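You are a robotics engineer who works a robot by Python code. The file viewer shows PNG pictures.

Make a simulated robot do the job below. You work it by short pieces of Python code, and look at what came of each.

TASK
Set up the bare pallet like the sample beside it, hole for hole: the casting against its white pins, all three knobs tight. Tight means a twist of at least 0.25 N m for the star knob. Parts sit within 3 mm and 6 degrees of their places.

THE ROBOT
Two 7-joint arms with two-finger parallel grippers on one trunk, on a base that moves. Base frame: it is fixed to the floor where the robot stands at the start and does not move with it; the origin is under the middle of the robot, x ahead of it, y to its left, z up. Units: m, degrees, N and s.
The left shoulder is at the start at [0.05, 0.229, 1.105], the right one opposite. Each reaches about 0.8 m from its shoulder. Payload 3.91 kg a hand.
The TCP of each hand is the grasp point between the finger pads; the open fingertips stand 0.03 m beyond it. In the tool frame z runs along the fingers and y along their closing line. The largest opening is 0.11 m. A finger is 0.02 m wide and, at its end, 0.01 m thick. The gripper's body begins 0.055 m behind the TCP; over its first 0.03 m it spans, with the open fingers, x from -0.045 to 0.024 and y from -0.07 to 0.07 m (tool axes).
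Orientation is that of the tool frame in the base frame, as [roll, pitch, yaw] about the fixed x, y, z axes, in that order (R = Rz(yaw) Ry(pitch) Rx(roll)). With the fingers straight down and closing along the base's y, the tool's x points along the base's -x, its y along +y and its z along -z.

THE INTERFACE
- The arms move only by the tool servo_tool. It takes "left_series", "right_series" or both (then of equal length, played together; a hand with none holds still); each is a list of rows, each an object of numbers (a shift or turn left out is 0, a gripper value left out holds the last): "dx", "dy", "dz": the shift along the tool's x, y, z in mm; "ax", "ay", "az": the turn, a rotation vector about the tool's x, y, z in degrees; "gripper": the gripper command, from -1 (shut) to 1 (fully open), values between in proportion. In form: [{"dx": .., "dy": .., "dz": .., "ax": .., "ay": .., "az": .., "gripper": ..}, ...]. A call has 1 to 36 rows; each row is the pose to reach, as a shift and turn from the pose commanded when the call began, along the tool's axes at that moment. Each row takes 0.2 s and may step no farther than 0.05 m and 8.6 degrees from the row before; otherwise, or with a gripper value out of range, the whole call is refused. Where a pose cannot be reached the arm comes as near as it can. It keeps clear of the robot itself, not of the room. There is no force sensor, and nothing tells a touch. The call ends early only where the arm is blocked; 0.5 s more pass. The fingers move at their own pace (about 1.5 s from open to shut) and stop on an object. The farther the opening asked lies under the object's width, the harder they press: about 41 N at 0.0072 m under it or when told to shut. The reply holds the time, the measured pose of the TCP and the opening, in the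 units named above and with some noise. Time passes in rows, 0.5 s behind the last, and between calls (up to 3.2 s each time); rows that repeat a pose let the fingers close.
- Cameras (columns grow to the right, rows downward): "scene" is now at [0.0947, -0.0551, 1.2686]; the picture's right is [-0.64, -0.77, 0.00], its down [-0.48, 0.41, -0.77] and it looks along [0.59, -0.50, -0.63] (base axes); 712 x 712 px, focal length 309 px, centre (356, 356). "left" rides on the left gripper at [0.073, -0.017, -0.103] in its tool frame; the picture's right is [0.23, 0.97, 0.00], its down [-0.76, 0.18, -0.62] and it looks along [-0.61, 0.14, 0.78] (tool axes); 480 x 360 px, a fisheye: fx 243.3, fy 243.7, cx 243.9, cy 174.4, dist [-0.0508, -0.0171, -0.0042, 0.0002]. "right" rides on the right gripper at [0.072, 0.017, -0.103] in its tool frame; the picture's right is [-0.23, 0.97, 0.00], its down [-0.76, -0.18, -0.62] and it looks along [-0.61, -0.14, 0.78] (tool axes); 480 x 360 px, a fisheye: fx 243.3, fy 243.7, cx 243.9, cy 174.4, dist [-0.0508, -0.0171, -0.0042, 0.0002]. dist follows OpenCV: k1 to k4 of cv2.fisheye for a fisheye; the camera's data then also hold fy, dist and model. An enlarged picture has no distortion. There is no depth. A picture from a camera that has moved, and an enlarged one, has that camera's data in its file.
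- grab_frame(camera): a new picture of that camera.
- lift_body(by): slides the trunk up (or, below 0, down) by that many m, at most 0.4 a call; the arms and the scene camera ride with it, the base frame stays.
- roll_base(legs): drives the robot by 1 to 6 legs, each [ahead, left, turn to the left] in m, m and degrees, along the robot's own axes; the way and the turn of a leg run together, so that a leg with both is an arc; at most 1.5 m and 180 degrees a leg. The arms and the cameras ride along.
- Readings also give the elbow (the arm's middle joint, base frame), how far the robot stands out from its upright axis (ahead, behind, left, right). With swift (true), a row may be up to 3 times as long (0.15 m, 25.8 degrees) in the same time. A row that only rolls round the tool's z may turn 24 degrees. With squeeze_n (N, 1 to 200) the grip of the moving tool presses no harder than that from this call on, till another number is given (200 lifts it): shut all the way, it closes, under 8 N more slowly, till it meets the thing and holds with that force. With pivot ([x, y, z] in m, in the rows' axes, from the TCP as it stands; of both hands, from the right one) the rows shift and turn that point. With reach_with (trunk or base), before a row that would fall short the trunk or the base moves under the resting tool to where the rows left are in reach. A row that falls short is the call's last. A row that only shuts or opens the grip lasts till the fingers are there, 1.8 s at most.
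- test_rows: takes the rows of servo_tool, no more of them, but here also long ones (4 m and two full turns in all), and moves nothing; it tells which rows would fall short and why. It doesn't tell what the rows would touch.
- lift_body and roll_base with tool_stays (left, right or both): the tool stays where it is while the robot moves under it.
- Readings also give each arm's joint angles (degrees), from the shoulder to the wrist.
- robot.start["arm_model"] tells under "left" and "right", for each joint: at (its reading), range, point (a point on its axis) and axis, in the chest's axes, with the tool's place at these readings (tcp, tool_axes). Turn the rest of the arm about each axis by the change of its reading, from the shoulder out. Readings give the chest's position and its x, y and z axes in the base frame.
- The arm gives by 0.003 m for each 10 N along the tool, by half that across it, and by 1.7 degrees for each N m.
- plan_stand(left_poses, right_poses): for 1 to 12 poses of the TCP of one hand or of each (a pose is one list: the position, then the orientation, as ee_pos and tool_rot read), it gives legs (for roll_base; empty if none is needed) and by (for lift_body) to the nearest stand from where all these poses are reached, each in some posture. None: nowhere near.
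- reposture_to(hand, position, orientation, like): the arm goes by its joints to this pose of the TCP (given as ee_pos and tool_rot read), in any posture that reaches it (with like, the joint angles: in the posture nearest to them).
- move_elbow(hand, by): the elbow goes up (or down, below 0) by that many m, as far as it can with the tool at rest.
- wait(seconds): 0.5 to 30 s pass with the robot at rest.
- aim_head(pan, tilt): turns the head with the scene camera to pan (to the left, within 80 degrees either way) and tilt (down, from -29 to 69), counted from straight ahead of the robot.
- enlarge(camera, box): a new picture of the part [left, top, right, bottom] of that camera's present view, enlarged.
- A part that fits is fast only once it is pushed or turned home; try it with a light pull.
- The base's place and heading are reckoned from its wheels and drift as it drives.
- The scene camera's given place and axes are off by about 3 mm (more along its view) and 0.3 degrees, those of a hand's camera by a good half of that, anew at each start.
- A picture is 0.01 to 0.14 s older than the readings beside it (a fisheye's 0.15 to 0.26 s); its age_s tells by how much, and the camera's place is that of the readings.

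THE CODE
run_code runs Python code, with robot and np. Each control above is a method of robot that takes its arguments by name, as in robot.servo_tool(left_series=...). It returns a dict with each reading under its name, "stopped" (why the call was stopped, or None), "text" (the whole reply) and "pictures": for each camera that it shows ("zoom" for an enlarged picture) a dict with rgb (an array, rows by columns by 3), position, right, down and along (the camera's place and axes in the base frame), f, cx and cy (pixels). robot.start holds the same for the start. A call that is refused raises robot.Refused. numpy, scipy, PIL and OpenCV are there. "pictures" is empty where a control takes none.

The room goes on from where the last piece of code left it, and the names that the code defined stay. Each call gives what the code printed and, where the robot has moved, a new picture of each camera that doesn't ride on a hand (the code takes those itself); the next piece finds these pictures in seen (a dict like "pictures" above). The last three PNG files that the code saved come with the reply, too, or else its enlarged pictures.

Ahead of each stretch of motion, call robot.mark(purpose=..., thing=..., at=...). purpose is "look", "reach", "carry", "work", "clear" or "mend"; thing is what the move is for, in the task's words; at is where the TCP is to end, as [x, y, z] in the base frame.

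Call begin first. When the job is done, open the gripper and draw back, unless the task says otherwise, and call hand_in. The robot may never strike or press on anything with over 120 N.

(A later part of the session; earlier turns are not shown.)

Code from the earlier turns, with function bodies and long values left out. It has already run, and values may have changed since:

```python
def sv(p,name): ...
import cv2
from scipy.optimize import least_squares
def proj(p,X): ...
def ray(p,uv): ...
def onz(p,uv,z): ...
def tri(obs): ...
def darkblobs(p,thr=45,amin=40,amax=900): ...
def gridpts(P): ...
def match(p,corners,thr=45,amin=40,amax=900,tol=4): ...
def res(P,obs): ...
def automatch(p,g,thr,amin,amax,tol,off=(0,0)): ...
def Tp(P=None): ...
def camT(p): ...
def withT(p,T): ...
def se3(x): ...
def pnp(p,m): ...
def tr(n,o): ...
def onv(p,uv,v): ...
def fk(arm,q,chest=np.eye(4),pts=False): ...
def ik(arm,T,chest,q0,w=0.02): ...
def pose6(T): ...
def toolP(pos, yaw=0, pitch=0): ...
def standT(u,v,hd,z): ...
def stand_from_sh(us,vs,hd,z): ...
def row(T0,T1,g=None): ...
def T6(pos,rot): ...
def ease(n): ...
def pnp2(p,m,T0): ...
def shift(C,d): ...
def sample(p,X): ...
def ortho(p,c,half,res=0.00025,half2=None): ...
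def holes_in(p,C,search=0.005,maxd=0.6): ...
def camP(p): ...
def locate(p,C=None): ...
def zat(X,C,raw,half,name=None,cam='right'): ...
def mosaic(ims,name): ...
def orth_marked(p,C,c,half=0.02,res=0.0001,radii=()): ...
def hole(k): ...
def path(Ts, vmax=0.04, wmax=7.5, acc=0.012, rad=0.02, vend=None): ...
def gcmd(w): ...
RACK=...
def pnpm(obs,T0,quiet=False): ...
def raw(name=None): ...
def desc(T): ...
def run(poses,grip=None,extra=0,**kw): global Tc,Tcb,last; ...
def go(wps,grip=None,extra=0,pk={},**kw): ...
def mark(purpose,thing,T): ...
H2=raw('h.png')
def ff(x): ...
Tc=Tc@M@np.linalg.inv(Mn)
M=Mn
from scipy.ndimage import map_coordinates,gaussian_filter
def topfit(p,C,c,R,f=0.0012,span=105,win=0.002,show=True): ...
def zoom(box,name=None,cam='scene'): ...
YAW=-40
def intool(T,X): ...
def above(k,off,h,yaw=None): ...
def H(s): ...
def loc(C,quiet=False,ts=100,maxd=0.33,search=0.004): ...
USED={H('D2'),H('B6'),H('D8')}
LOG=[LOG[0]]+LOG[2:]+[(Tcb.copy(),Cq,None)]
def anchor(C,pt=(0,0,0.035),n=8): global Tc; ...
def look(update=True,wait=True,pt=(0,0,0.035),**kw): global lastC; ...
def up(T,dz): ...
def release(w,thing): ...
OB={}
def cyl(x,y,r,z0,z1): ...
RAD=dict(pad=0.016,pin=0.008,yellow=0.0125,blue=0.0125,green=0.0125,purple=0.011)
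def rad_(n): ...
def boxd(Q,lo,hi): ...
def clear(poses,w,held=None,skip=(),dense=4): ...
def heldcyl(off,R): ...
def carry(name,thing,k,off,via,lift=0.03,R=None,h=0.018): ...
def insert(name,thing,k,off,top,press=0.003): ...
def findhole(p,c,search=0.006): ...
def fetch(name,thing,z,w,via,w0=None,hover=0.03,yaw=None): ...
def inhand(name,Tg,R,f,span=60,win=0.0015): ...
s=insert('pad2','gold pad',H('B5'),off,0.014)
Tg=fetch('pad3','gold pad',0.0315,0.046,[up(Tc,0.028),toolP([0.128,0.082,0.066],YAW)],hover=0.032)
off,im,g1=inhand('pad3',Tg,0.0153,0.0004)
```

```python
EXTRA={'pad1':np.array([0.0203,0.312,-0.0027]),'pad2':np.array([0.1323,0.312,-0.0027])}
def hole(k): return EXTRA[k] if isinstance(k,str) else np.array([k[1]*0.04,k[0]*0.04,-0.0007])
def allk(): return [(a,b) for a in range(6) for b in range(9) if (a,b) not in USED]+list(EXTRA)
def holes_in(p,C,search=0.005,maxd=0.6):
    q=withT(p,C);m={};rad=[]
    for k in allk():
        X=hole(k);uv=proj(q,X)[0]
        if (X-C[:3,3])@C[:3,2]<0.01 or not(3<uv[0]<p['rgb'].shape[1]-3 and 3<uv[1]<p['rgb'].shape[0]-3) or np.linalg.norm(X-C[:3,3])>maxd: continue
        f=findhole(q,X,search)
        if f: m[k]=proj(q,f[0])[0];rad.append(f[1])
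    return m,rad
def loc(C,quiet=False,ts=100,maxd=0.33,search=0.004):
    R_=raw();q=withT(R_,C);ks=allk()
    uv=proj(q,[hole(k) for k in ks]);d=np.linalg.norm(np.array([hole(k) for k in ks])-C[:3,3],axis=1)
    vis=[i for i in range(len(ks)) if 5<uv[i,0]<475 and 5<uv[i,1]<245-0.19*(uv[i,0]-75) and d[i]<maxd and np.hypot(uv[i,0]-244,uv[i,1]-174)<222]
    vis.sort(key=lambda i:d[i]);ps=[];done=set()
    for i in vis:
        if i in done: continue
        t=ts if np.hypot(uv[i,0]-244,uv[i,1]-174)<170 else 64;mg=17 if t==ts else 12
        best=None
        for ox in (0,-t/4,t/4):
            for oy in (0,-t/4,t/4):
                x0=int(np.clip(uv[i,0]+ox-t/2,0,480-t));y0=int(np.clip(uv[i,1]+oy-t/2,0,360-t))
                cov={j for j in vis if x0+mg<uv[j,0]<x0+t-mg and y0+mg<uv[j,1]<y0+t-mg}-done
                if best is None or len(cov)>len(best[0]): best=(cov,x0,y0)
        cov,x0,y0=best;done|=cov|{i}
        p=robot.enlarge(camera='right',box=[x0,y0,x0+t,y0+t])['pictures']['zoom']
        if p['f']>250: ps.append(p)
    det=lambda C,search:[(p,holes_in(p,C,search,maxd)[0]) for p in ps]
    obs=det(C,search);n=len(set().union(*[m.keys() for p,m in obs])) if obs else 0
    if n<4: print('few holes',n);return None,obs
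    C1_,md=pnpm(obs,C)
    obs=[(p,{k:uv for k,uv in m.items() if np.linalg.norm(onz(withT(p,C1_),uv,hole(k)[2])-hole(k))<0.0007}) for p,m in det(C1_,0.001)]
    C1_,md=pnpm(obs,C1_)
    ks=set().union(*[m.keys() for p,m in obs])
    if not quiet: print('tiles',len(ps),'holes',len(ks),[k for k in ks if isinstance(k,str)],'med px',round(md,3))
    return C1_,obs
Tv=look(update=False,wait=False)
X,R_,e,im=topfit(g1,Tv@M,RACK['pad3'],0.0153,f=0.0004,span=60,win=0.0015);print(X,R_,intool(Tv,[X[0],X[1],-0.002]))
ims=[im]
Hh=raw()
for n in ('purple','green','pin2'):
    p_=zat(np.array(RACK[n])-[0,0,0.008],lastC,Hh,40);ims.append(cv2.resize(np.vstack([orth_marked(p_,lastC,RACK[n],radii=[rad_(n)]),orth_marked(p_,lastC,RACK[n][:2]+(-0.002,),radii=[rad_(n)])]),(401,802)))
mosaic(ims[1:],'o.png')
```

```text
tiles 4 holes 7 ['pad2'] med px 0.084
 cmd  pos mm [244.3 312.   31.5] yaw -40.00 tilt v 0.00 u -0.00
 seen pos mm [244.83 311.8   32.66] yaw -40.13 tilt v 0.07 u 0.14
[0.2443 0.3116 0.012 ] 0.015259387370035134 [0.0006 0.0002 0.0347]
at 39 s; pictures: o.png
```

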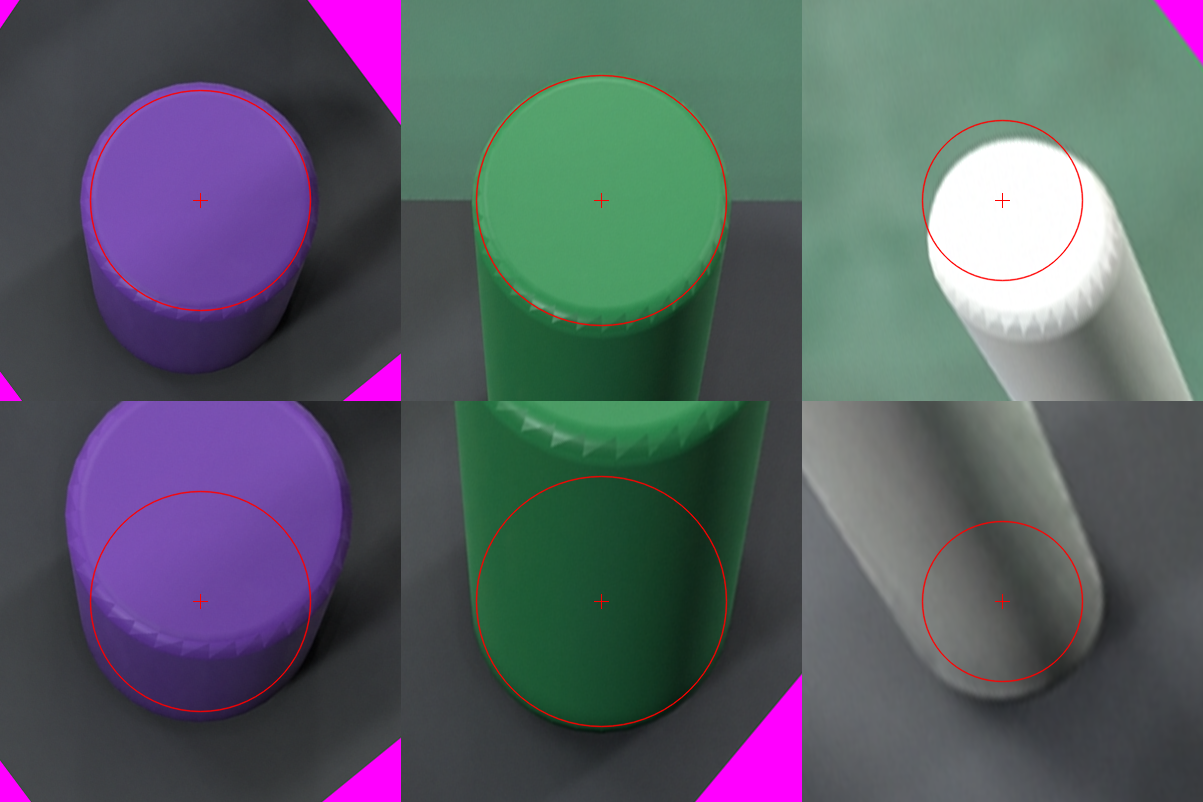

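```python
RAD.update(purple=0.012,green=0.013,blue=0.013,yellow=0.013,pin=0.0095)
for n in ('pin1','pin2','pin3'): RACK[n]=RACK[n][:2]+(0.056,)
for n,(x,y,z) in RACK.items():
    if not n.startswith('pad'): OB[n]=cyl(x,y,rad_(n),0,z)
off=np.array([0.0006,0.0001,0.0347]);anchor(lastC)
def release(w,thing,dz=0.003):
    mark('clear',thing,Tc);T=up(Tc,dz)
    return run([T,T],grip=[None,w]) if dz else run([Tc],grip=w)
def place(name,thing,k,off,via,top,lift=0.03):
    Tv=carry(name,thing,k,off,via,lift)
    EXTRA[name]=np.r_[RACK[name][:2],-0.0027]
    assert np.linalg.norm(Tv[:3,3]-above(k,off,0.018)[:3,3])<0.004
    s=insert(name,thing,k,off,top);assert abs(s[2])<0.0012
def grasp_measure(name,Rfit=None,f=0.0012):
    Tv=look(update=False,wait=False)
    if Tv is None or np.linalg.norm(Tv[:3,3]-Tc[:3,3])>0.004: Tv=Tc.copy()
    else: anchor(lastC)
    off,im,g=inhand(name,Tv,Rfit or rad_(name),f)
    print(' by rack position',(intool(Tv,RACK[name][:2]+(-0.002,))*1e3).round(2))
    mosaic([im,cv2.resize(orth_marked(g,Tv@M,RACK[name],radii=[rad_(name)]),im.shape[:2])],'o.png');sv(g,'g.png');return off
place('pad3','gold pad',H('D7'),off,[toolP([0.21,0.175,0.064],YAW)],0.014)
release(0.046,'gold pad')
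Tg=fetch('yellow','yellow heel post',0.038,0.040,[up(Tc,0.026),toolP([0.205,0.165,0.068],YAW)],hover=0.036,w0=0.046)
off=grasp_measure('yellow')
```

```text
clearance mm [('sD8', 6.2), ('purple', 14.5), ('w1', 16.7)]
rows 10 stopped None | read-cmd (tool) mm [-1.2 -1.3 -1.8] deg [-0.15  0.    0.08] open 0.0303 q [9.0, 107.7, -52.2, 118.3, -93.5, 44.5, -84.9] chest z 1.1991
tiles 14 holes 21 ['pad2'] med px 0.062
 cmd  pos mm [240.46 120.4   52.7 ] yaw -40.00 tilt v 0.00 u -0.00
 seen pos mm [241.1  119.72  53.29] yaw -40.07 tilt v 0.08 u 0.20
rows 5 stopped None | read-cmd (tool) mm [ 0.6 -1.6 -4. ] deg [-0.19 -0.12 -0.01] open 0.0303 q [7.8, 104.3, -52.2, 116.4, -96.7, 44.4, -83.5] chest z 1.2006
tiles 15 holes 26 ['pad2'] med px 0.108
 cmd  pos mm [240.46 120.4   31.7 ] yaw -40.00 tilt v 0.00 u -0.00
 seen pos mm [240.03 120.21  34.87] yaw -40.03 tilt v -0.05 u 0.28
 seat error mm [-0.4  -0.01  0.17]
rows 2 stopped None | read-cmd (tool) mm [-1.3 -0.6  0.1] deg [-0.19 -0.12 -0.01] open 0.0464 q [7.7, 104.3, -52.2, 116.5, -97.0, 44.4, -83.2] chest z 1.2005
 clearance mm [('pad3', 3.9), ('sD8', 6.8), ('yellow', 7.0)]
 clearance mm [('sD8', 6.1), ('pad3', 6.9), ('sB6', 44.9)]
rows 13 stopped None | read-cmd (tool) mm [ 1.3 -0.9 -0.8] deg [-0.19 -0.12 -0.01] open 0.0247 q [43.7, 50.3, -39.3, 68.1, -119.9, 89.9, -99.8] chest z 1.2006
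tiles 7 holes 12 ['pad1'] med px 0.034
 cmd  pos mm [ 76.3 312.   38. ] yaw -40.00 tilt v 0.00 u -0.00
 seen pos mm [ 75.89 311.21  37.67] yaw -40.03 tilt v -0.07 u 0.30
 in hand: off mm [ 0.79  0.41 39.67] R 12.84 res 0.01
 by rack position [-0.68  0.1  39.68]
at 47 s; pictures: scene, o.png, g.png
```

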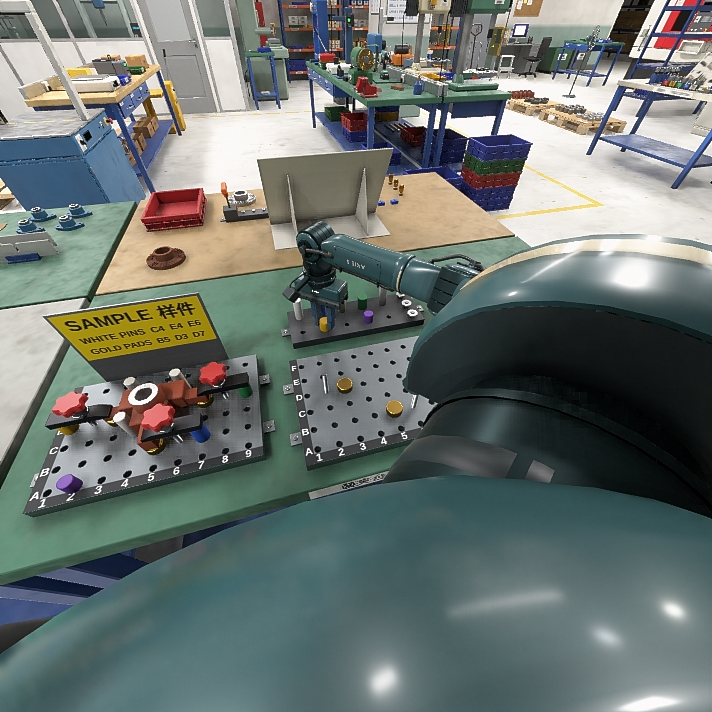

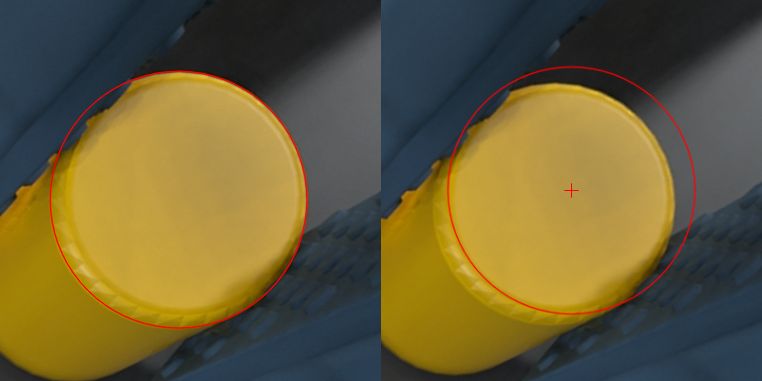

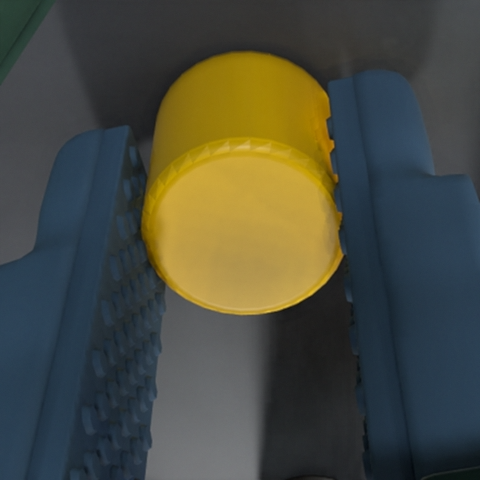

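```python
def botfit(p,C,c,R,span=70,win=0.002):
    c=np.array(c,float);res=0.0001
    im,X=ortho(withT(p,C),c,R+0.006,res);g=gaussian_filter(im.astype(float),(1.0,1.0,0));n=im.shape[0]//2
    near=np.arctan2(C[1,3]-c[1],C[0,3]-c[0]);th=near+np.radians(np.arange(-span,span+1,3.));cx=cy=0.;r0=R/res
    for it,w in enumerate([win/res,8,4]):
        rr=np.arange(r0-w,r0+w,0.5)
        pr=np.stack([map_coordinates(g[...,k],[n-cy-np.outer(np.sin(th),rr),n+cx+np.outer(np.cos(th),rr)],order=1) for k in range(3)],-1)
        gr=np.linalg.norm(np.gradient(pr,axis=1),axis=2);Rr=rr[gr.argmax(1)]
        A_=np.c_[np.ones(len(th)),np.cos(th),np.sin(th)]
        so=least_squares(lambda x:np.r_[A_@x-Rr,1.0*(x[0]-R/res)],[r0,0,0],loss='cauchy',f_scale=1.5);r0=so.x[0];cx+=so.x[1];cy+=so.x[2]
    im=im.copy();cv2.circle(im,(int((n+cx)*16),int((n-cy)*16)),int(r0*16),(255,0,0),1,cv2.LINE_AA,4)
    return np.array([c[0]+cx*res,c[1]+cy*res,c[2]]),r0*res,np.median(abs(so.fun))*res,im
def grasp_measure(name):
    Tv=look(update=False,wait=False)
    if Tv is None or np.linalg.norm(Tv[:3,3]-Tc[:3,3])>0.004: Tv=Tc.copy()
    else: anchor(lastC)
    seat=RACK[name][:2]+(-0.002,);g=zat(np.array(seat)+[0,0,0.008],Tv@M,H2,50)
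    X,R_,e,im=botfit(g,Tv@M,seat,rad_(name));off=intool(Tv,X);o2=intool(Tv,seat)
    print(' foot: off mm',(off*1e3).round(2),'R',round(R_*1e3,2),'res',round(e*1e3,2),'| by rack position',(o2*1e3).round(2))
    mosaic([cv2.resize(im,(480,480)),g['rgb']],'o.png');return off,o2
off,o2=grasp_measure('yellow')
```

```text
tiles 7 holes 12 ['pad1'] med px 0.025
 cmd  pos mm [ 75.93 311.39  37.67] yaw -40.00 tilt v 0.00 u -0.00
 seen pos mm [ 75.91 311.21  37.64] yaw -40.04 tilt v -0.06 u 0.29
 foot: off mm [-0.54  0.03 39.64] R 13.03 res 0.03 | by rack position [-0.67  0.11 39.64]
at 47 s; pictures: o.png
```

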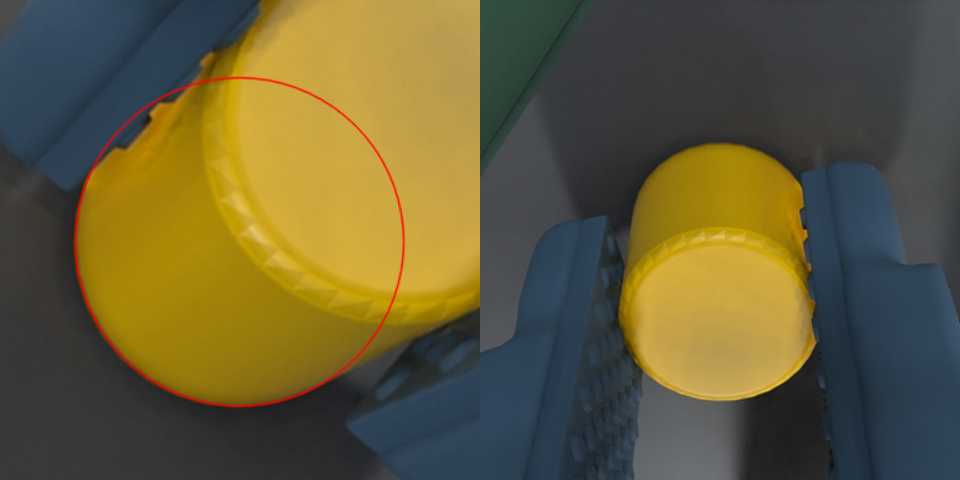

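```python
OB['sampleKnob']=cyl(-0.16,0.16,0.03,0.04,0.09);OB['samplePost']=cyl(-0.12,0.16,0.02,0,0.05)
OB['card']=np.array([[x,y,z] for x in (-0.14,-0.17,-0.2) for y in (0.27,0.29,0.31,0.33) for z in np.arange(0,0.2,0.01)])
off=(off+o2)/2
place('yellow','yellow heel post',H('D1'),off,[toolP([-0.022,0.18,0.07],YAW)],0.026)
release(0.040,'yellow heel post')
Tg=fetch('purple','purple post',0.036,0.038,[up(Tc,0.03),toolP([-0.028,0.165,0.075],YAW),toolP([0.03,0.23,0.078],YAW)],hover=0.036)
off,o2=grasp_measure('purple')
```

```text
clearance mm [('sD2', 7.2), ('blue', 18.9), ('pin1', 37.5)]
rows 11 stopped None | read-cmd (tool) mm [0.1 0.5 0. ] deg [-0.19 -0.12 -0.01] open 0.0247 q [29.5, 52.3, -39.6, 112.9, -121.4, 98.8, -62.5] chest z 1.2008
tiles 11 holes 17 [] med px 0.061
 cmd  pos mm [ -0.33 119.49  57.64] yaw -40.00 tilt v 0.00 u -0.00
 seen pos mm [ -1.02 121.11  57.02] yaw -40.03 tilt v -0.07 u 0.31
rows 5 stopped None | read-cmd (tool) mm [-0.2 -1.  -2.1] deg [-0.22 -0.27 -0.01] open 0.0247 q [28.0, 52.0, -40.7, 111.6, -123.1, 96.4, -63.0] chest z 1.2009
tiles 9 holes 15 [] med px 0.057
 cmd  pos mm [ -0.33 119.49  36.64] yaw -40.00 tilt v 0.00 u -0.00
 seen pos mm [ -0.33 118.94  39.78] yaw -40.03 tilt v -0.10 u 0.35
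 seat error mm [ 0.07 -0.3   0.14]
rows 2 stopped None | read-cmd (tool) mm [-0.1 -1.   1. ] deg [-0.02 -0.17 -0.01] open 0.04 q [28.0, 52.0, -40.8, 111.7, -123.1, 96.4, -62.9] chest z 1.2007
 clearance mm [('yellow', 6.0), ('sD2', 6.9), ('purple', 7.0)]
rows 15 stopped None | read-cmd (tool) mm [0.4 0.3 0.6] deg [-0.12 -0.07 -0.01] open 0.0227 q [33.1, 63.6, -34.4, 69.7, -111.1, 84.1, -109.3] chest z 1.2005
tiles 8 holes 10 ['pad2', 'yellow'] med px 0.061
 cmd  pos mm [188.3 312.   36. ] yaw -40.00 tilt v 0.00 u -0.00
 seen pos mm [188.26 310.79  35.4 ] yaw -40.02 tilt v 0.06 u 0.14
 foot: off mm [-0.87  0.13 37.4 ] R 11.98 res 0.05 | by rack position [-0.91  0.66 37.4 ]
at 57 s; pictures: scene, o.png
```

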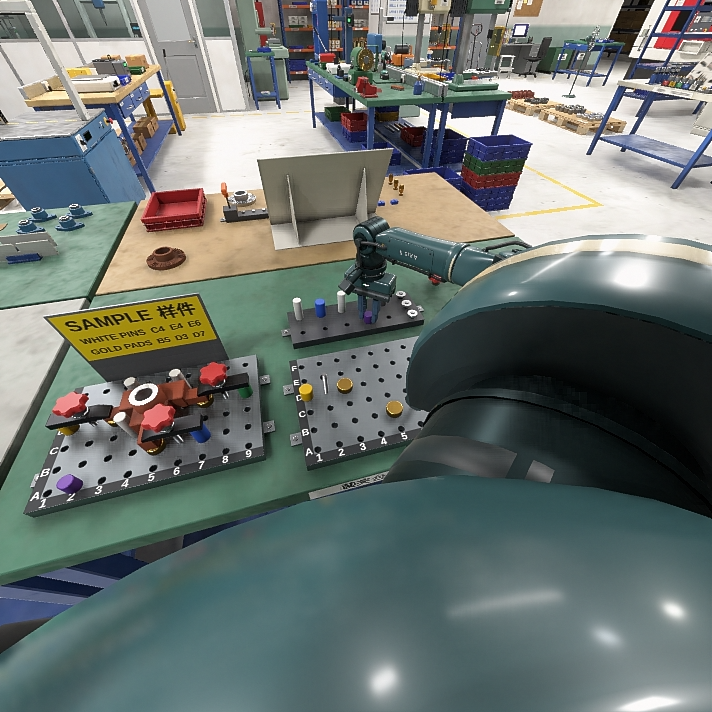

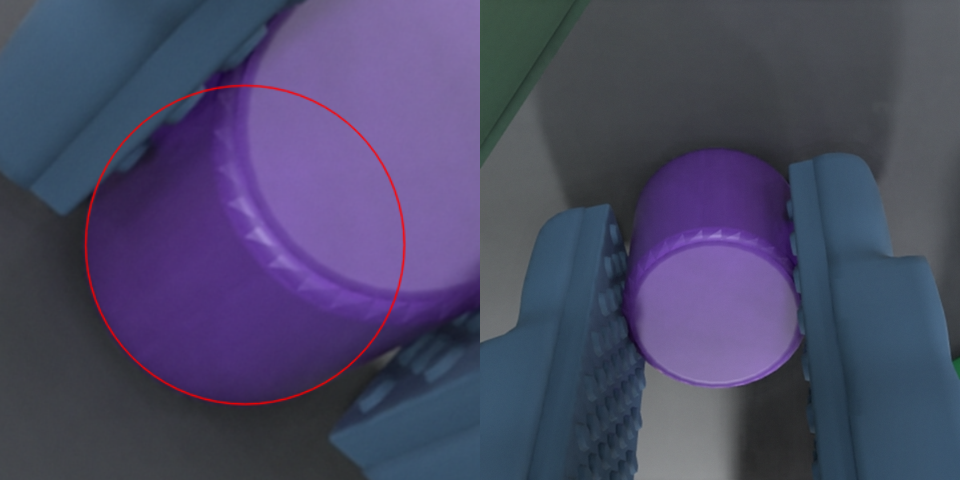

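```python
off[1]=0.0001
place('purple','purple post',H('A2'),off,[toolP([0.115,0.07,0.072],YAW),toolP([0.055,0.012,0.066],YAW)],0.023,lift=0.034)
release(0.038,'purple post')
Tg=fetch('blue','blue heel post',0.050,0.040,[up(Tc,0.028),toolP([0.11,0.07,0.072],YAW),toolP([0.09,0.28,0.085],YAW)],hover=0.036)
off,o2=grasp_measure('blue')
```

```text
clearance mm [('green', 19.4), ('pad1', 25.3), ('pad2', 32.9)]
rows 14 stopped None | read-cmd (tool) mm [-1.2 -0.5  0.5] deg [-0.02 -0.07 -0.01] open 0.0227 q [15.9, 61.2, -41.6, 137.7, -125.3, 96.0, -44.6] chest z 1.2007
tiles 7 holes 4 [] med px 0.045
 cmd  pos mm [39.52 -0.73 55.4 ] yaw -40.00 tilt v 0.00 u -0.00
 seen pos mm [39.4  -0.21 56.56] yaw -40.05 tilt v -0.08 u 0.19
rows 5 stopped None | read-cmd (tool) mm [ 0.1 -0.3 -3.4] deg [-0.12 -0.19  0.  ] open 0.0227 q [14.2, 60.4, -43.5, 135.7, -128.7, 93.6, -45.5] chest z 1.2009
tiles 4 holes 4 [] med px 0.009
 cmd  pos mm [39.52 -0.73 34.4 ] yaw -40.00 tilt v 0.00 u -0.00
 seen pos mm [39.26 -1.12 37.62] yaw -39.99 tilt v -0.04 u 0.29
 seat error mm [-0.23 -0.2   0.23]
rows 2 stopped None | read-cmd (tool) mm [ 0.4 -0.2 -0.3] deg [-0.12 -0.19  0.  ] open 0.0378 q [14.3, 60.4, -43.6, 135.7, -128.6, 93.6, -45.4] chest z 1.2006
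 clearance mm [('blue', 5.7), ('purple', 7.9), ('pin2', 14.9)]
rows 17 stopped None | read-cmd (tool) mm [ 0.1  0.  -1.4] deg [ 0.08  0.01 -0.1 ] open 0.0248 q [56.4, 42.6, -42.5, 45.2, -122.9, 88.4, -112.2] chest z 1.2007
tiles 5 holes 15 ['pad2', 'pad1', 'purple', 'pad3', 'yellow'] med px 0.06
 cmd  pos mm [ 76.3 368.   50. ] yaw -40.00 tilt v 0.00 u -0.00
 seen pos mm [ 76.44 366.91  49.39] yaw -39.96 tilt v 0.07 u 0.14
 foot: off mm [-1.07  0.52 51.39] R 13.07 res 0.04 | by rack position [-0.68  0.68 51.39]
at 67 s; pictures: scene, o.png
```

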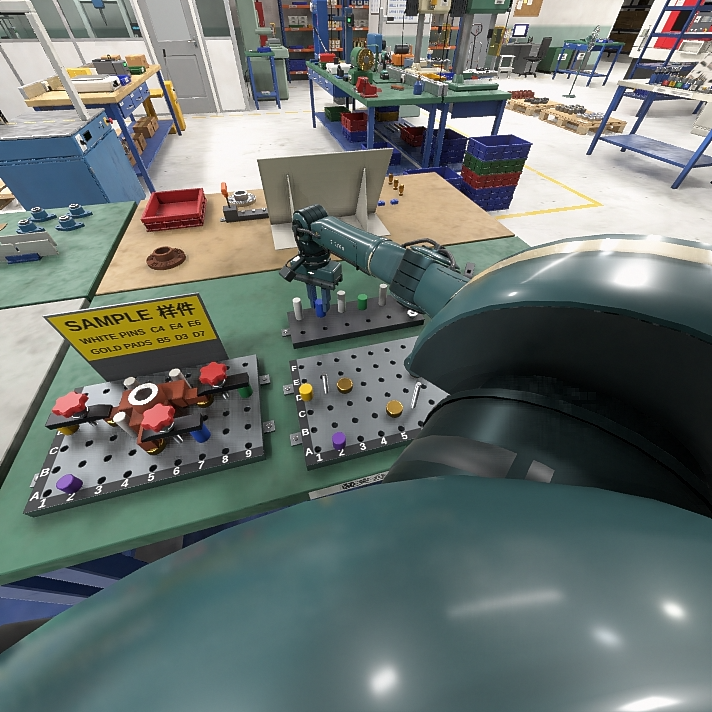

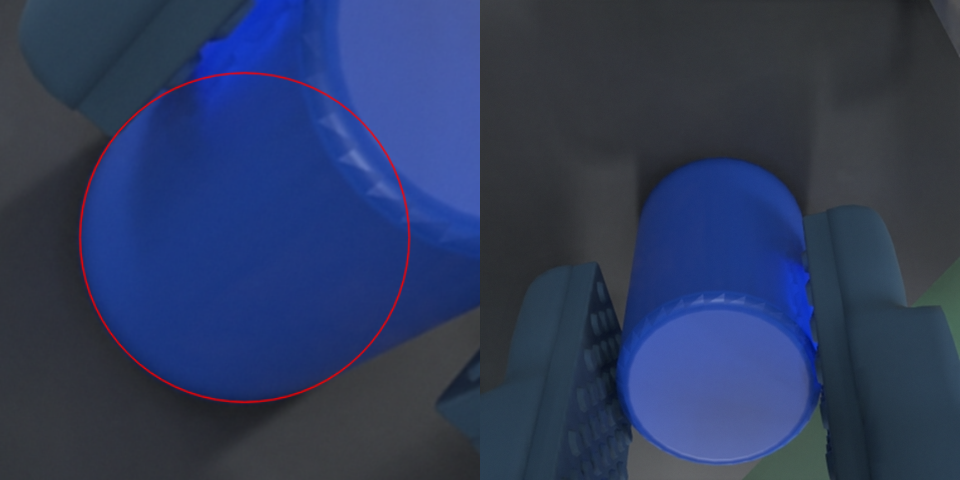

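```python
def place(name,thing,k,off,via,top,lift=0.03):
    Tv=carry(name,thing,k,off,via,lift)
    EXTRA[name]=np.r_[RACK[name][:2],-0.0027]
    assert np.linalg.norm(Tv[:3,3]-above(k,off,0.018)[:3,3])<0.004
    seat=(Tv@np.r_[off,1])[:3];g=zat(seat+[0,0,0.006],Tv@M,H2,45)
    X,R_,e,im=botfit(g,Tv@M,seat,rad_(name),win=0.0012);o=intool(Tv,X);print(' foot at hover',(o*1e3).round(2),'R',round(R_*1e3,2),'res',round(e*1e3,2))
    mosaic([cv2.resize(im,(480,480)),g['rgb']],'hov.png')
    assert np.linalg.norm(o-off)<0.0012 and e<0.00015
    s=insert(name,thing,k,o,top);assert abs(s[2])<0.0012
place('blue','blue heel post',H('B7'),off,[toolP([0.085,0.31,0.088],YAW),toolP([0.226,0.155,0.088],YAW),toolP([0.231,0.08,0.086],YAW),toolP([0.238,0.045,0.08],YAW)],0.044,lift=0.03)
release(0.038,'blue heel post')
Tg=fetch('green','green heel post',0.042,0.038,[up(Tc,0.034),toolP([0.229,0.09,0.088],YAW),toolP([0.224,0.16,0.085],YAW),toolP([0.20,0.30,0.078],YAW)],hover=0.033)
off,o2=grasp_measure('green')
```

```text
clearance mm [('pad3', 6.9), ('sB6', 8.2), ('pin1', 16.6)]
rows 15 stopped None | read-cmd (tool) mm [ 1.5 -0.5 -0.7] deg [ 0.08  0.01 -0.1 ] open 0.0251 q [8.4, 118.1, -60.7, 135.3, -106.1, 35.4, -69.4] chest z 1.2003
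tiles 9 holes 25 [] med px 0.109
 cmd  pos mm [239.71  38.85  69.39] yaw -40.00 tilt v 0.00 u -0.00
 seen pos mm [238.36  38.22  70.44] yaw -39.97 tilt v -0.06 u -0.02
 foot at hover [-0.92  0.11 51.39] R 13.01 res 0.01
rows 5 stopped None | read-cmd (tool) mm [ 0.7 -0.5 -3.5] deg [ 0.18  0.   -0.1 ] open 0.0251 q [7.4, 114.1, -61.5, 132.9, -110.1, 35.7, -67.3] chest z 1.1991
tiles 8 holes 17 [] med px 0.069
 cmd  pos mm [239.49  39.22  48.39] yaw -40.00 tilt v 0.00 u -0.00
 seen pos mm [239.9   39.41  51.11] yaw -39.92 tilt v -0.04 u -0.01
 seat error mm [ 0.44  0.18 -0.28]
rows 2 stopped None | read-cmd (tool) mm [-0.5 -0.4  1.2] deg [ 0.18  0.   -0.1 ] open 0.038 q [7.4, 114.1, -61.5, 132.8, -110.1, 35.7, -67.4] chest z 1.1994
 clearance mm [('blue', 4.6), ('green', 5.2), ('sB6', 8.3)]
rows 16 stopped None | read-cmd (tool) mm [0.8 0.6 1.5] deg [ 0.18  0.1  -0.1 ] open 0.025 q [48.3, 52.1, -33.9, 45.0, -121.3, 87.0, -123.5] chest z 1.1995
tiles 3 holes 4 ['blue', 'pad3', 'purple', 'pad2'] med px 0.015
 cmd  pos mm [188.3 368.   42. ] yaw -40.00 tilt v 0.00 u -0.00
 seen pos mm [190.25 368.46  39.68] yaw -39.94 tilt v -0.05 u 0.13
 foot: off mm [ 1.37  0.42 41.68] R 13.1 res 0.04 | by rack position [ 1.7   1.16 41.68]
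at 77 s; pictures: scene, hov.png, o.png
```

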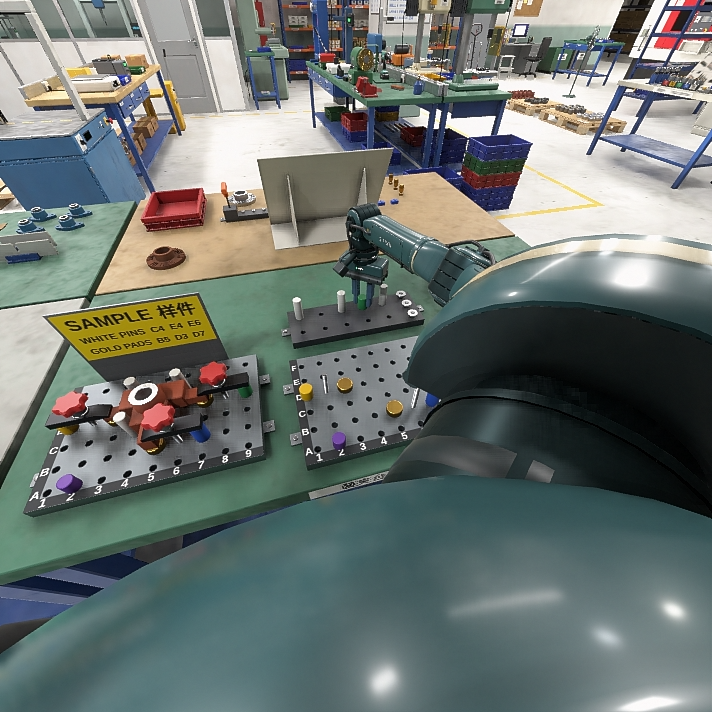

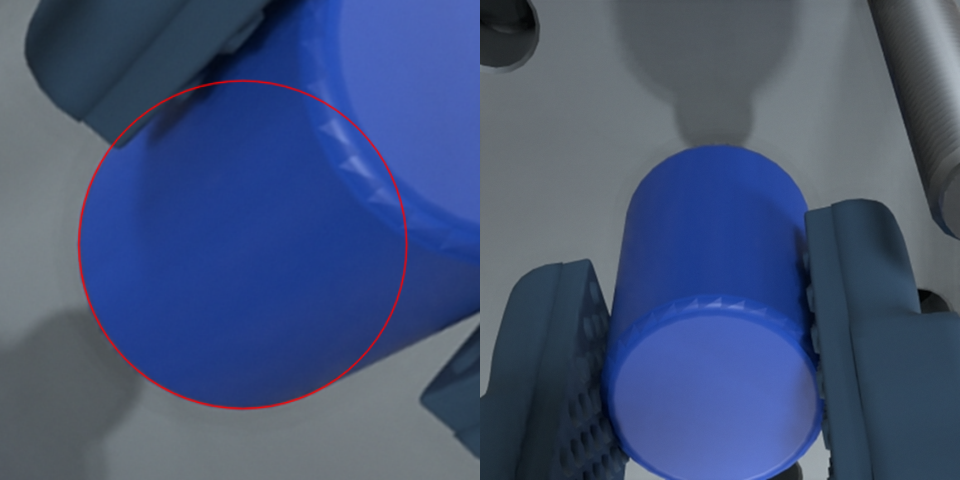

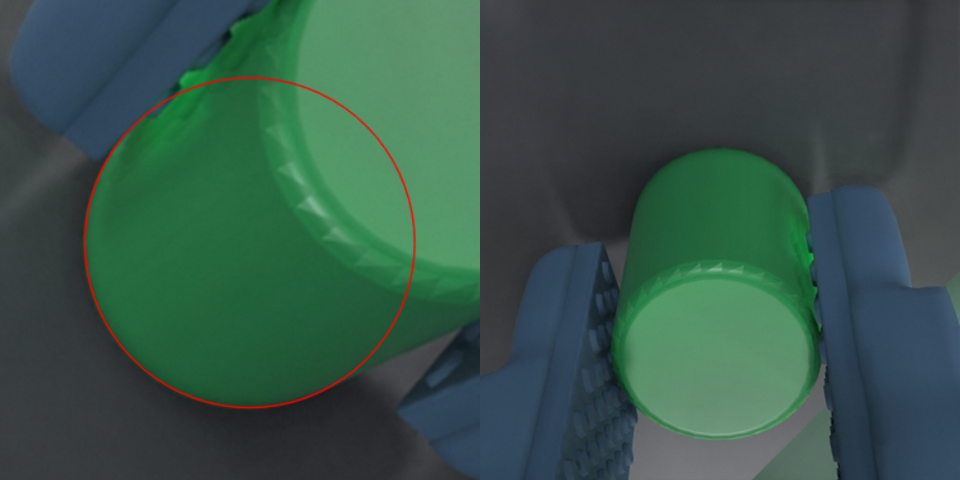

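```python
off[1]=0.0002
place('green','green heel post',H('D9'),off,[toolP([0.205,0.305,0.08],YAW),toolP([0.325,0.20,0.076],YAW),toolP([0.322,0.13,0.072],YAW)],0.033,lift=0.034)
release(0.038,'green heel post')
Tg=fetch('pin3','white pin',0.057,0.034,[up(Tc,0.032),toolP([0.324,0.19,0.08],YAW),toolP([0.26,0.31,0.098],YAW)],hover=0.041,w0=0.038)
off,o2=grasp_measure('pin3')
```

```text
clearance mm [('sD8', 10.6), ('pin3', 15.0), ('pin2', 18.5)]
rows 13 stopped None | read-cmd (tool) mm [-0.7  0.7 -0.1] deg [ 0.08  0.2  -0.1 ] open 0.0249 q [1.7, 117.9, -59.0, 112.0, -71.8, 30.7, -109.9] chest z 1.199
tiles 9 holes 17 ['purple', 'pad3'] med px 0.101
 cmd  pos mm [321.03 120.92  59.68] yaw -40.00 tilt v 0.00 u -0.00
 seen pos mm [319.94 121.98  61.56] yaw -39.94 tilt v 0.01 u -0.18
 foot at hover [ 1.79  0.19 41.68] R 12.86 res 0.05
rows 5 stopped None | read-cmd (tool) mm [-0.8  0.2 -2.9] deg [-0.02  0.23 -0.09] open 0.0249 q [-0.3, 114.7, -58.7, 110.1, -74.5, 29.2, -108.3] chest z 1.1984
tiles 9 holes 17 ['purple', 'pad3'] med px 0.096
 cmd  pos mm [321.3  121.24  38.68] yaw -40.00 tilt v 0.00 u -0.00
 seen pos mm [321.62 121.51  41.61] yaw -39.92 tilt v 0.09 u -0.20
 seat error mm [ 0.25  0.12 -0.06]
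rows 2 stopped None | read-cmd (tool) mm [-0.5 -0.1  0.1] deg [-0.02  0.23 -0.09] open 0.0379 q [-0.3, 114.9, -58.9, 110.3, -74.5, 29.0, -108.3] chest z 1.1983
 clearance mm [('green', 2.8), ('pin3', 6.2), ('sD8', 11.0)]
 clearance mm [('green', 4.8), ('sD8', 11.0), ('pad3', 37.5)]
rows 14 stopped None | read-cmd (tool) mm [-0.8 -1.1 -0.4] deg [ 0.08  0.03 -0.19] open 0.0189 q [45.7, 56.7, -28.9, 44.3, -121.0, 88.3, -129.5] chest z 1.1999
tiles 4 holes 10 ['green', 'purple', 'pad3'] med px 0.113
 cmd  pos mm [244.3 368.   57. ] yaw -40.00 tilt v 0.00 u -0.00
 seen pos mm [245.47 368.33  56.67] yaw -39.87 tilt v 0.15 u 0.09
 foot: off mm [ 0.85  0.45 58.67] R 10.01 res 0.0 | by rack position [ 0.97  0.51 58.67]
at 87 s; pictures: scene, hov.png, o.png
```

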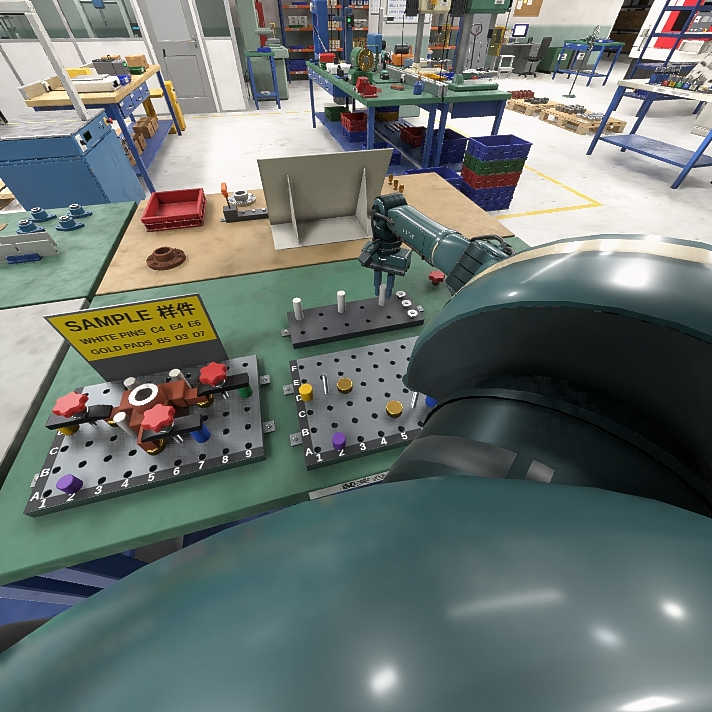

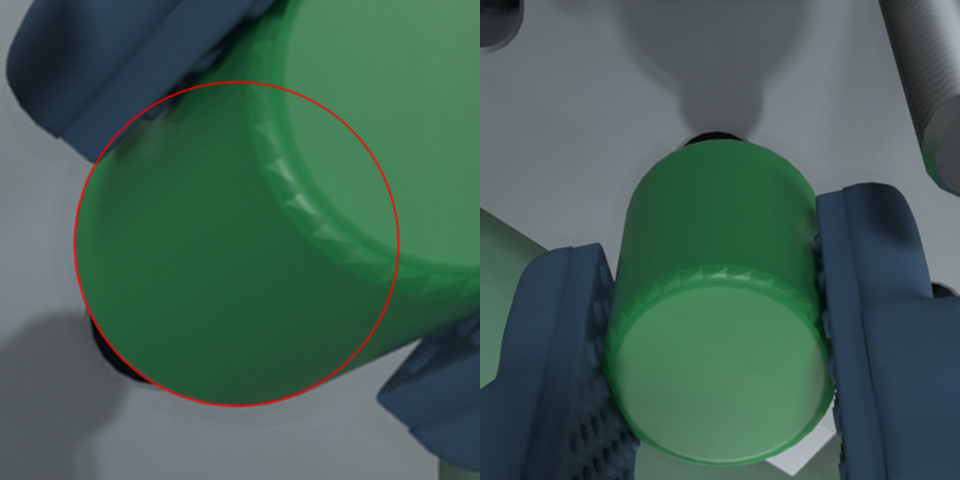

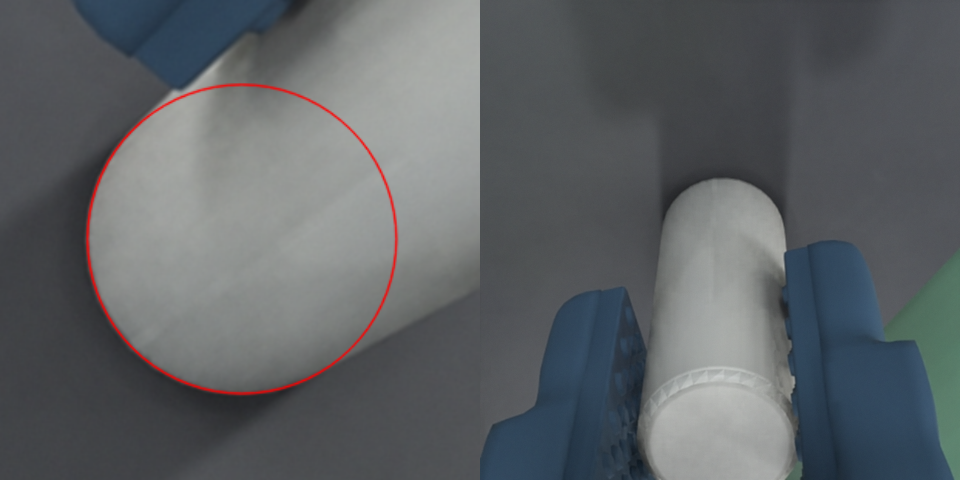

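```python
RAD['pin']=0.010;off[1]=0.0002
place('pin3','white pin',H('E6'),off,[toolP([0.205,0.175,0.088],YAW)],0.058,lift=0.032)
release(0.036,'white pin')
Tg=fetch('pin1','white pin',0.057,0.036,[up(Tc,0.045),toolP([0.035,0.33,0.10],YAW)],hover=0.042)
off,o2=grasp_measure('pin1')
```

```text
clearance mm [('w3', 31.1), ('pad3', 31.4), ('w2', 32.4)]
rows 11 stopped None | read-cmd (tool) mm [-0.4 -0.7  0.1] deg [ 0.09  0.13 -0.19] open 0.0188 q [-6.6, 104.3, -26.8, 113.3, -88.8, 54.0, -84.9] chest z 1.2004
tiles 14 holes 20 ['pad2', 'purple'] med px 0.119
 cmd  pos mm [200.7  160.52  76.67] yaw -40.00 tilt v 0.00 u -0.00
 seen pos mm [200.47 159.15  76.93] yaw -39.79 tilt v 0.08 u 0.11
 foot at hover [ 0.86  0.08 58.67] R 9.96 res 0.05
rows 5 stopped None | read-cmd (tool) mm [-0.3 -1.3 -3. ] deg [ 0.17  0.01 -0.24] open 0.0188 q [-8.9, 99.8, -24.5, 111.4, -92.8, 55.7, -84.3] chest z 1.2005
tiles 12 holes 18 [] med px 0.15
 cmd  pos mm [200.62 160.6   55.67] yaw -40.00 tilt v 0.00 u -0.00
 seen pos mm [200.65 160.72  58.62] yaw -39.83 tilt v -0.17 u 0.09
 seat error mm [ 0.22  0.21 -0.05]
rows 2 stopped None | read-cmd (tool) mm [-0.6 -0.3  0.6] deg [ 0.17  0.02 -0.14] open 0.0362 q [-8.9, 99.8, -24.5, 111.5, -93.0, 55.6, -84.1] chest z 1.1996
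 clearance mm [('pin3', 7.7), ('pin1', 7.7), ('pad3', 19.4)]
rows 15 stopped None | read-cmd (tool) mm [-0.7 -0.4  0.5] deg [ 0.27  0.01 -0.24] open 0.0193 q [62.4, 34.9, -45.7, 37.9, -125.0, 88.3, -110.4] chest z 1.1994
tiles 5 holes 16 ['pad1', 'pad2', 'purple', 'yellow'] med px 0.081
 cmd  pos mm [ 20.3 368.   57. ] yaw -40.00 tilt v 0.00 u -0.00
 seen pos mm [ 20.76 368.98  56.2 ] yaw -39.82 tilt v -0.23 u -0.05
 foot: off mm [ 1.05 -0.01 58.2 ] R 10.04 res 0.01 | by rack position [ 1.16 -0.07 58.2 ]
at 97 s; pictures: scene, hov.png, o.png
```

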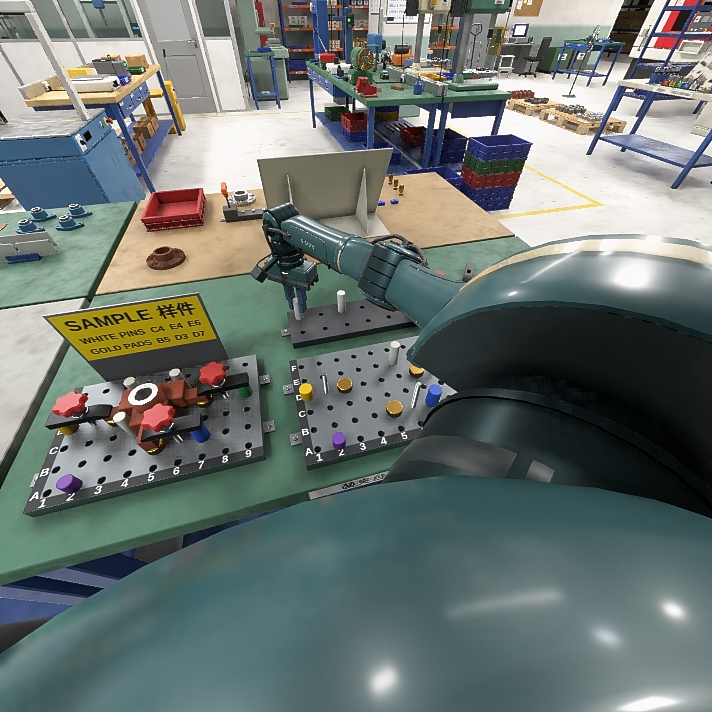

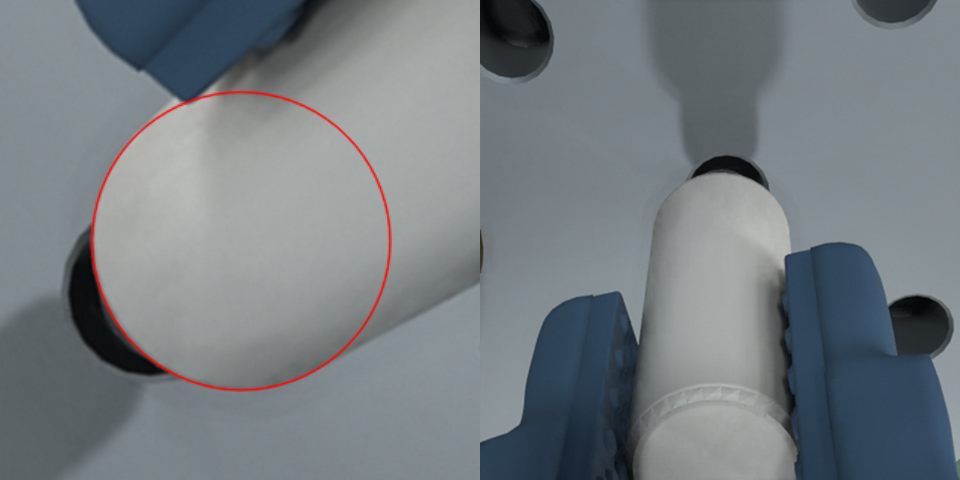

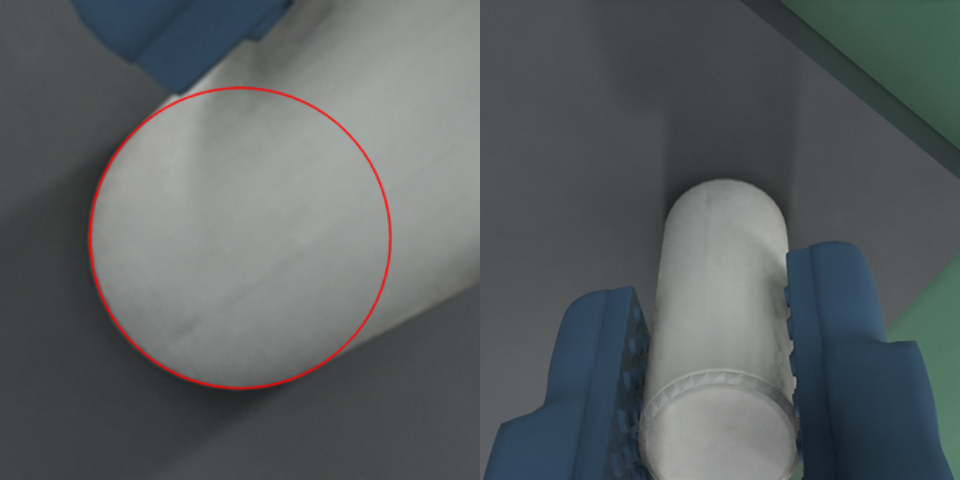

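```python
place('pin1','white pin',H('C4'),off,[toolP([0.118,0.19,0.093],YAW),toolP([0.12,0.09,0.088],YAW)],0.058,lift=0.034)
release(0.036,'white pin')
Tg=fetch('pin2','white pin',0.057,0.036,[up(Tc,0.045),toolP([0.131,0.33,0.10],YAW)],hover=0.042)
off,o2=grasp_measure('pin2')
assert np.linalg.norm(off-o2)<0.001
off[1]=0.0001
place('pin2','white pin',H('E4'),off,[toolP([0.121,0.175,0.088],YAW)],0.058,lift=0.032)
release(0.036,'white pin')
sv(raw(),'h.png')
```

```text
clearance mm [('pad1', 14.9), ('pad2', 31.7), ('card', 45.3)]
rows 13 stopped None | read-cmd (tool) mm [ 2.  -1.4 -0.5] deg [ 0.27 -0.09 -0.24] open 0.0192 q [12.3, 87.4, -35.8, 130.4, -107.4, 74.5, -61.3] chest z 1.1987
tiles 14 holes 21 [] med px 0.074
 cmd  pos mm [120.67  80.81  76.2 ] yaw -40.00 tilt v 0.00 u -0.00
 seen pos mm [119.48  78.98  77.25] yaw -39.77 tilt v -0.18 u -0.07
 foot at hover [ 1.17  0.04 58.2 ] R 9.97 res 0.05
rows 5 stopped None | read-cmd (tool) mm [ 0.7  0.3 -3.1] deg [ 0.17 -0.01 -0.27] open 0.0192 q [11.0, 85.1, -37.2, 128.2, -110.5, 73.2, -61.9] chest z 1.1986
tiles 12 holes 18 [] med px 0.163
 cmd  pos mm [120.78  80.87  55.2 ] yaw -40.00 tilt v 0.00 u -0.00
 seen pos mm [120.44  81.01  57.93] yaw -39.77 tilt v -0.20 u 0.03
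 seat error mm [-0.14  0.17 -0.27]
rows 2 stopped None | read-cmd (tool) mm [-0.3 -0.   0.6] deg [ 0.27 -0.21  0.23] open 0.0362 q [11.0, 85.1, -37.2, 128.0, -110.5, 73.1, -61.5] chest z 1.1997
 clearance mm [('pin1', 7.7), ('pin2', 7.7), ('pad2', 19.1)]
rows 15 stopped None | read-cmd (tool) mm [-0.8  0.1  0.2] deg [-0.23  0.09  0.23] open 0.019 q [53.7, 48.8, -39.9, 47.0, -120.6, 88.8, -116.5] chest z 1.1998
tiles 6 holes 11 ['pin3', 'pad3', 'pad2', 'purple', 'blue', 'pin1', 'yellow'] med px 0.106
 cmd  pos mm [132.3 368.   57. ] yaw -40.00 tilt v 0.00 u -0.00
 seen pos mm [133.76 370.32  55.49] yaw -40.35 tilt v 0.17 u 0.03
 foot: off mm [ 2.51 -0.04 57.49] R 10.03 res 0.01 | by rack position [ 2.63 -0.55 57.49]
 clearance mm [('pad1', 31.6), ('pin3', 40.3), ('pin1', 47.4)]
rows 11 stopped None | read-cmd (tool) mm [0.7 0.4 0.7] deg [-0.23 -0.01  0.13] open 0.019 q [17.2, 77.9, -31.1, 113.2, -105.9, 82.5, -75.4] chest z 1.1987
tiles 14 holes 26 ['yellow', 'pin1', 'pad1'] med px 0.112
 cmd  pos mm [121.69 161.86  75.49] yaw -40.00 tilt v 0.00 u -0.00
 seen pos mm [120.52 161.    76.19] yaw -40.23 tilt v 0.12 u 0.05
 foot at hover [ 2.64 -0.03 57.49] R 9.93 res 0.05
rows 5 stopped None | read-cmd (tool) mm [-0.2 -0.2 -3.8] deg [-0.25 -0.03  0.17] open 0.019 q [16.1, 76.4, -32.3, 111.4, -107.9, 80.5, -76.3] chest z 1.1995
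tiles 15 holes 25 ['yellow', 'pin1', 'pad1'] med px 0.105
 cmd  pos mm [121.67 162.05  54.49] yaw -40.00 tilt v 0.00 u -0.00
 seen pos mm [121.9  162.17  57.54] yaw -40.20 tilt v 0.17 u 0.03
 seat error mm [0.05 0.16 0.05]
rows 2 stopped None | read-cmd (tool) mm [-0.2  0.  -0.7] deg [-0.25 -0.03  0.17] open 0.0358 q [16.1, 76.5, -32.3, 111.5, -107.8, 80.5, -76.2] chest z 1.1989
at 112 s; pictures: scene, o.png, hov.png, h.png
```

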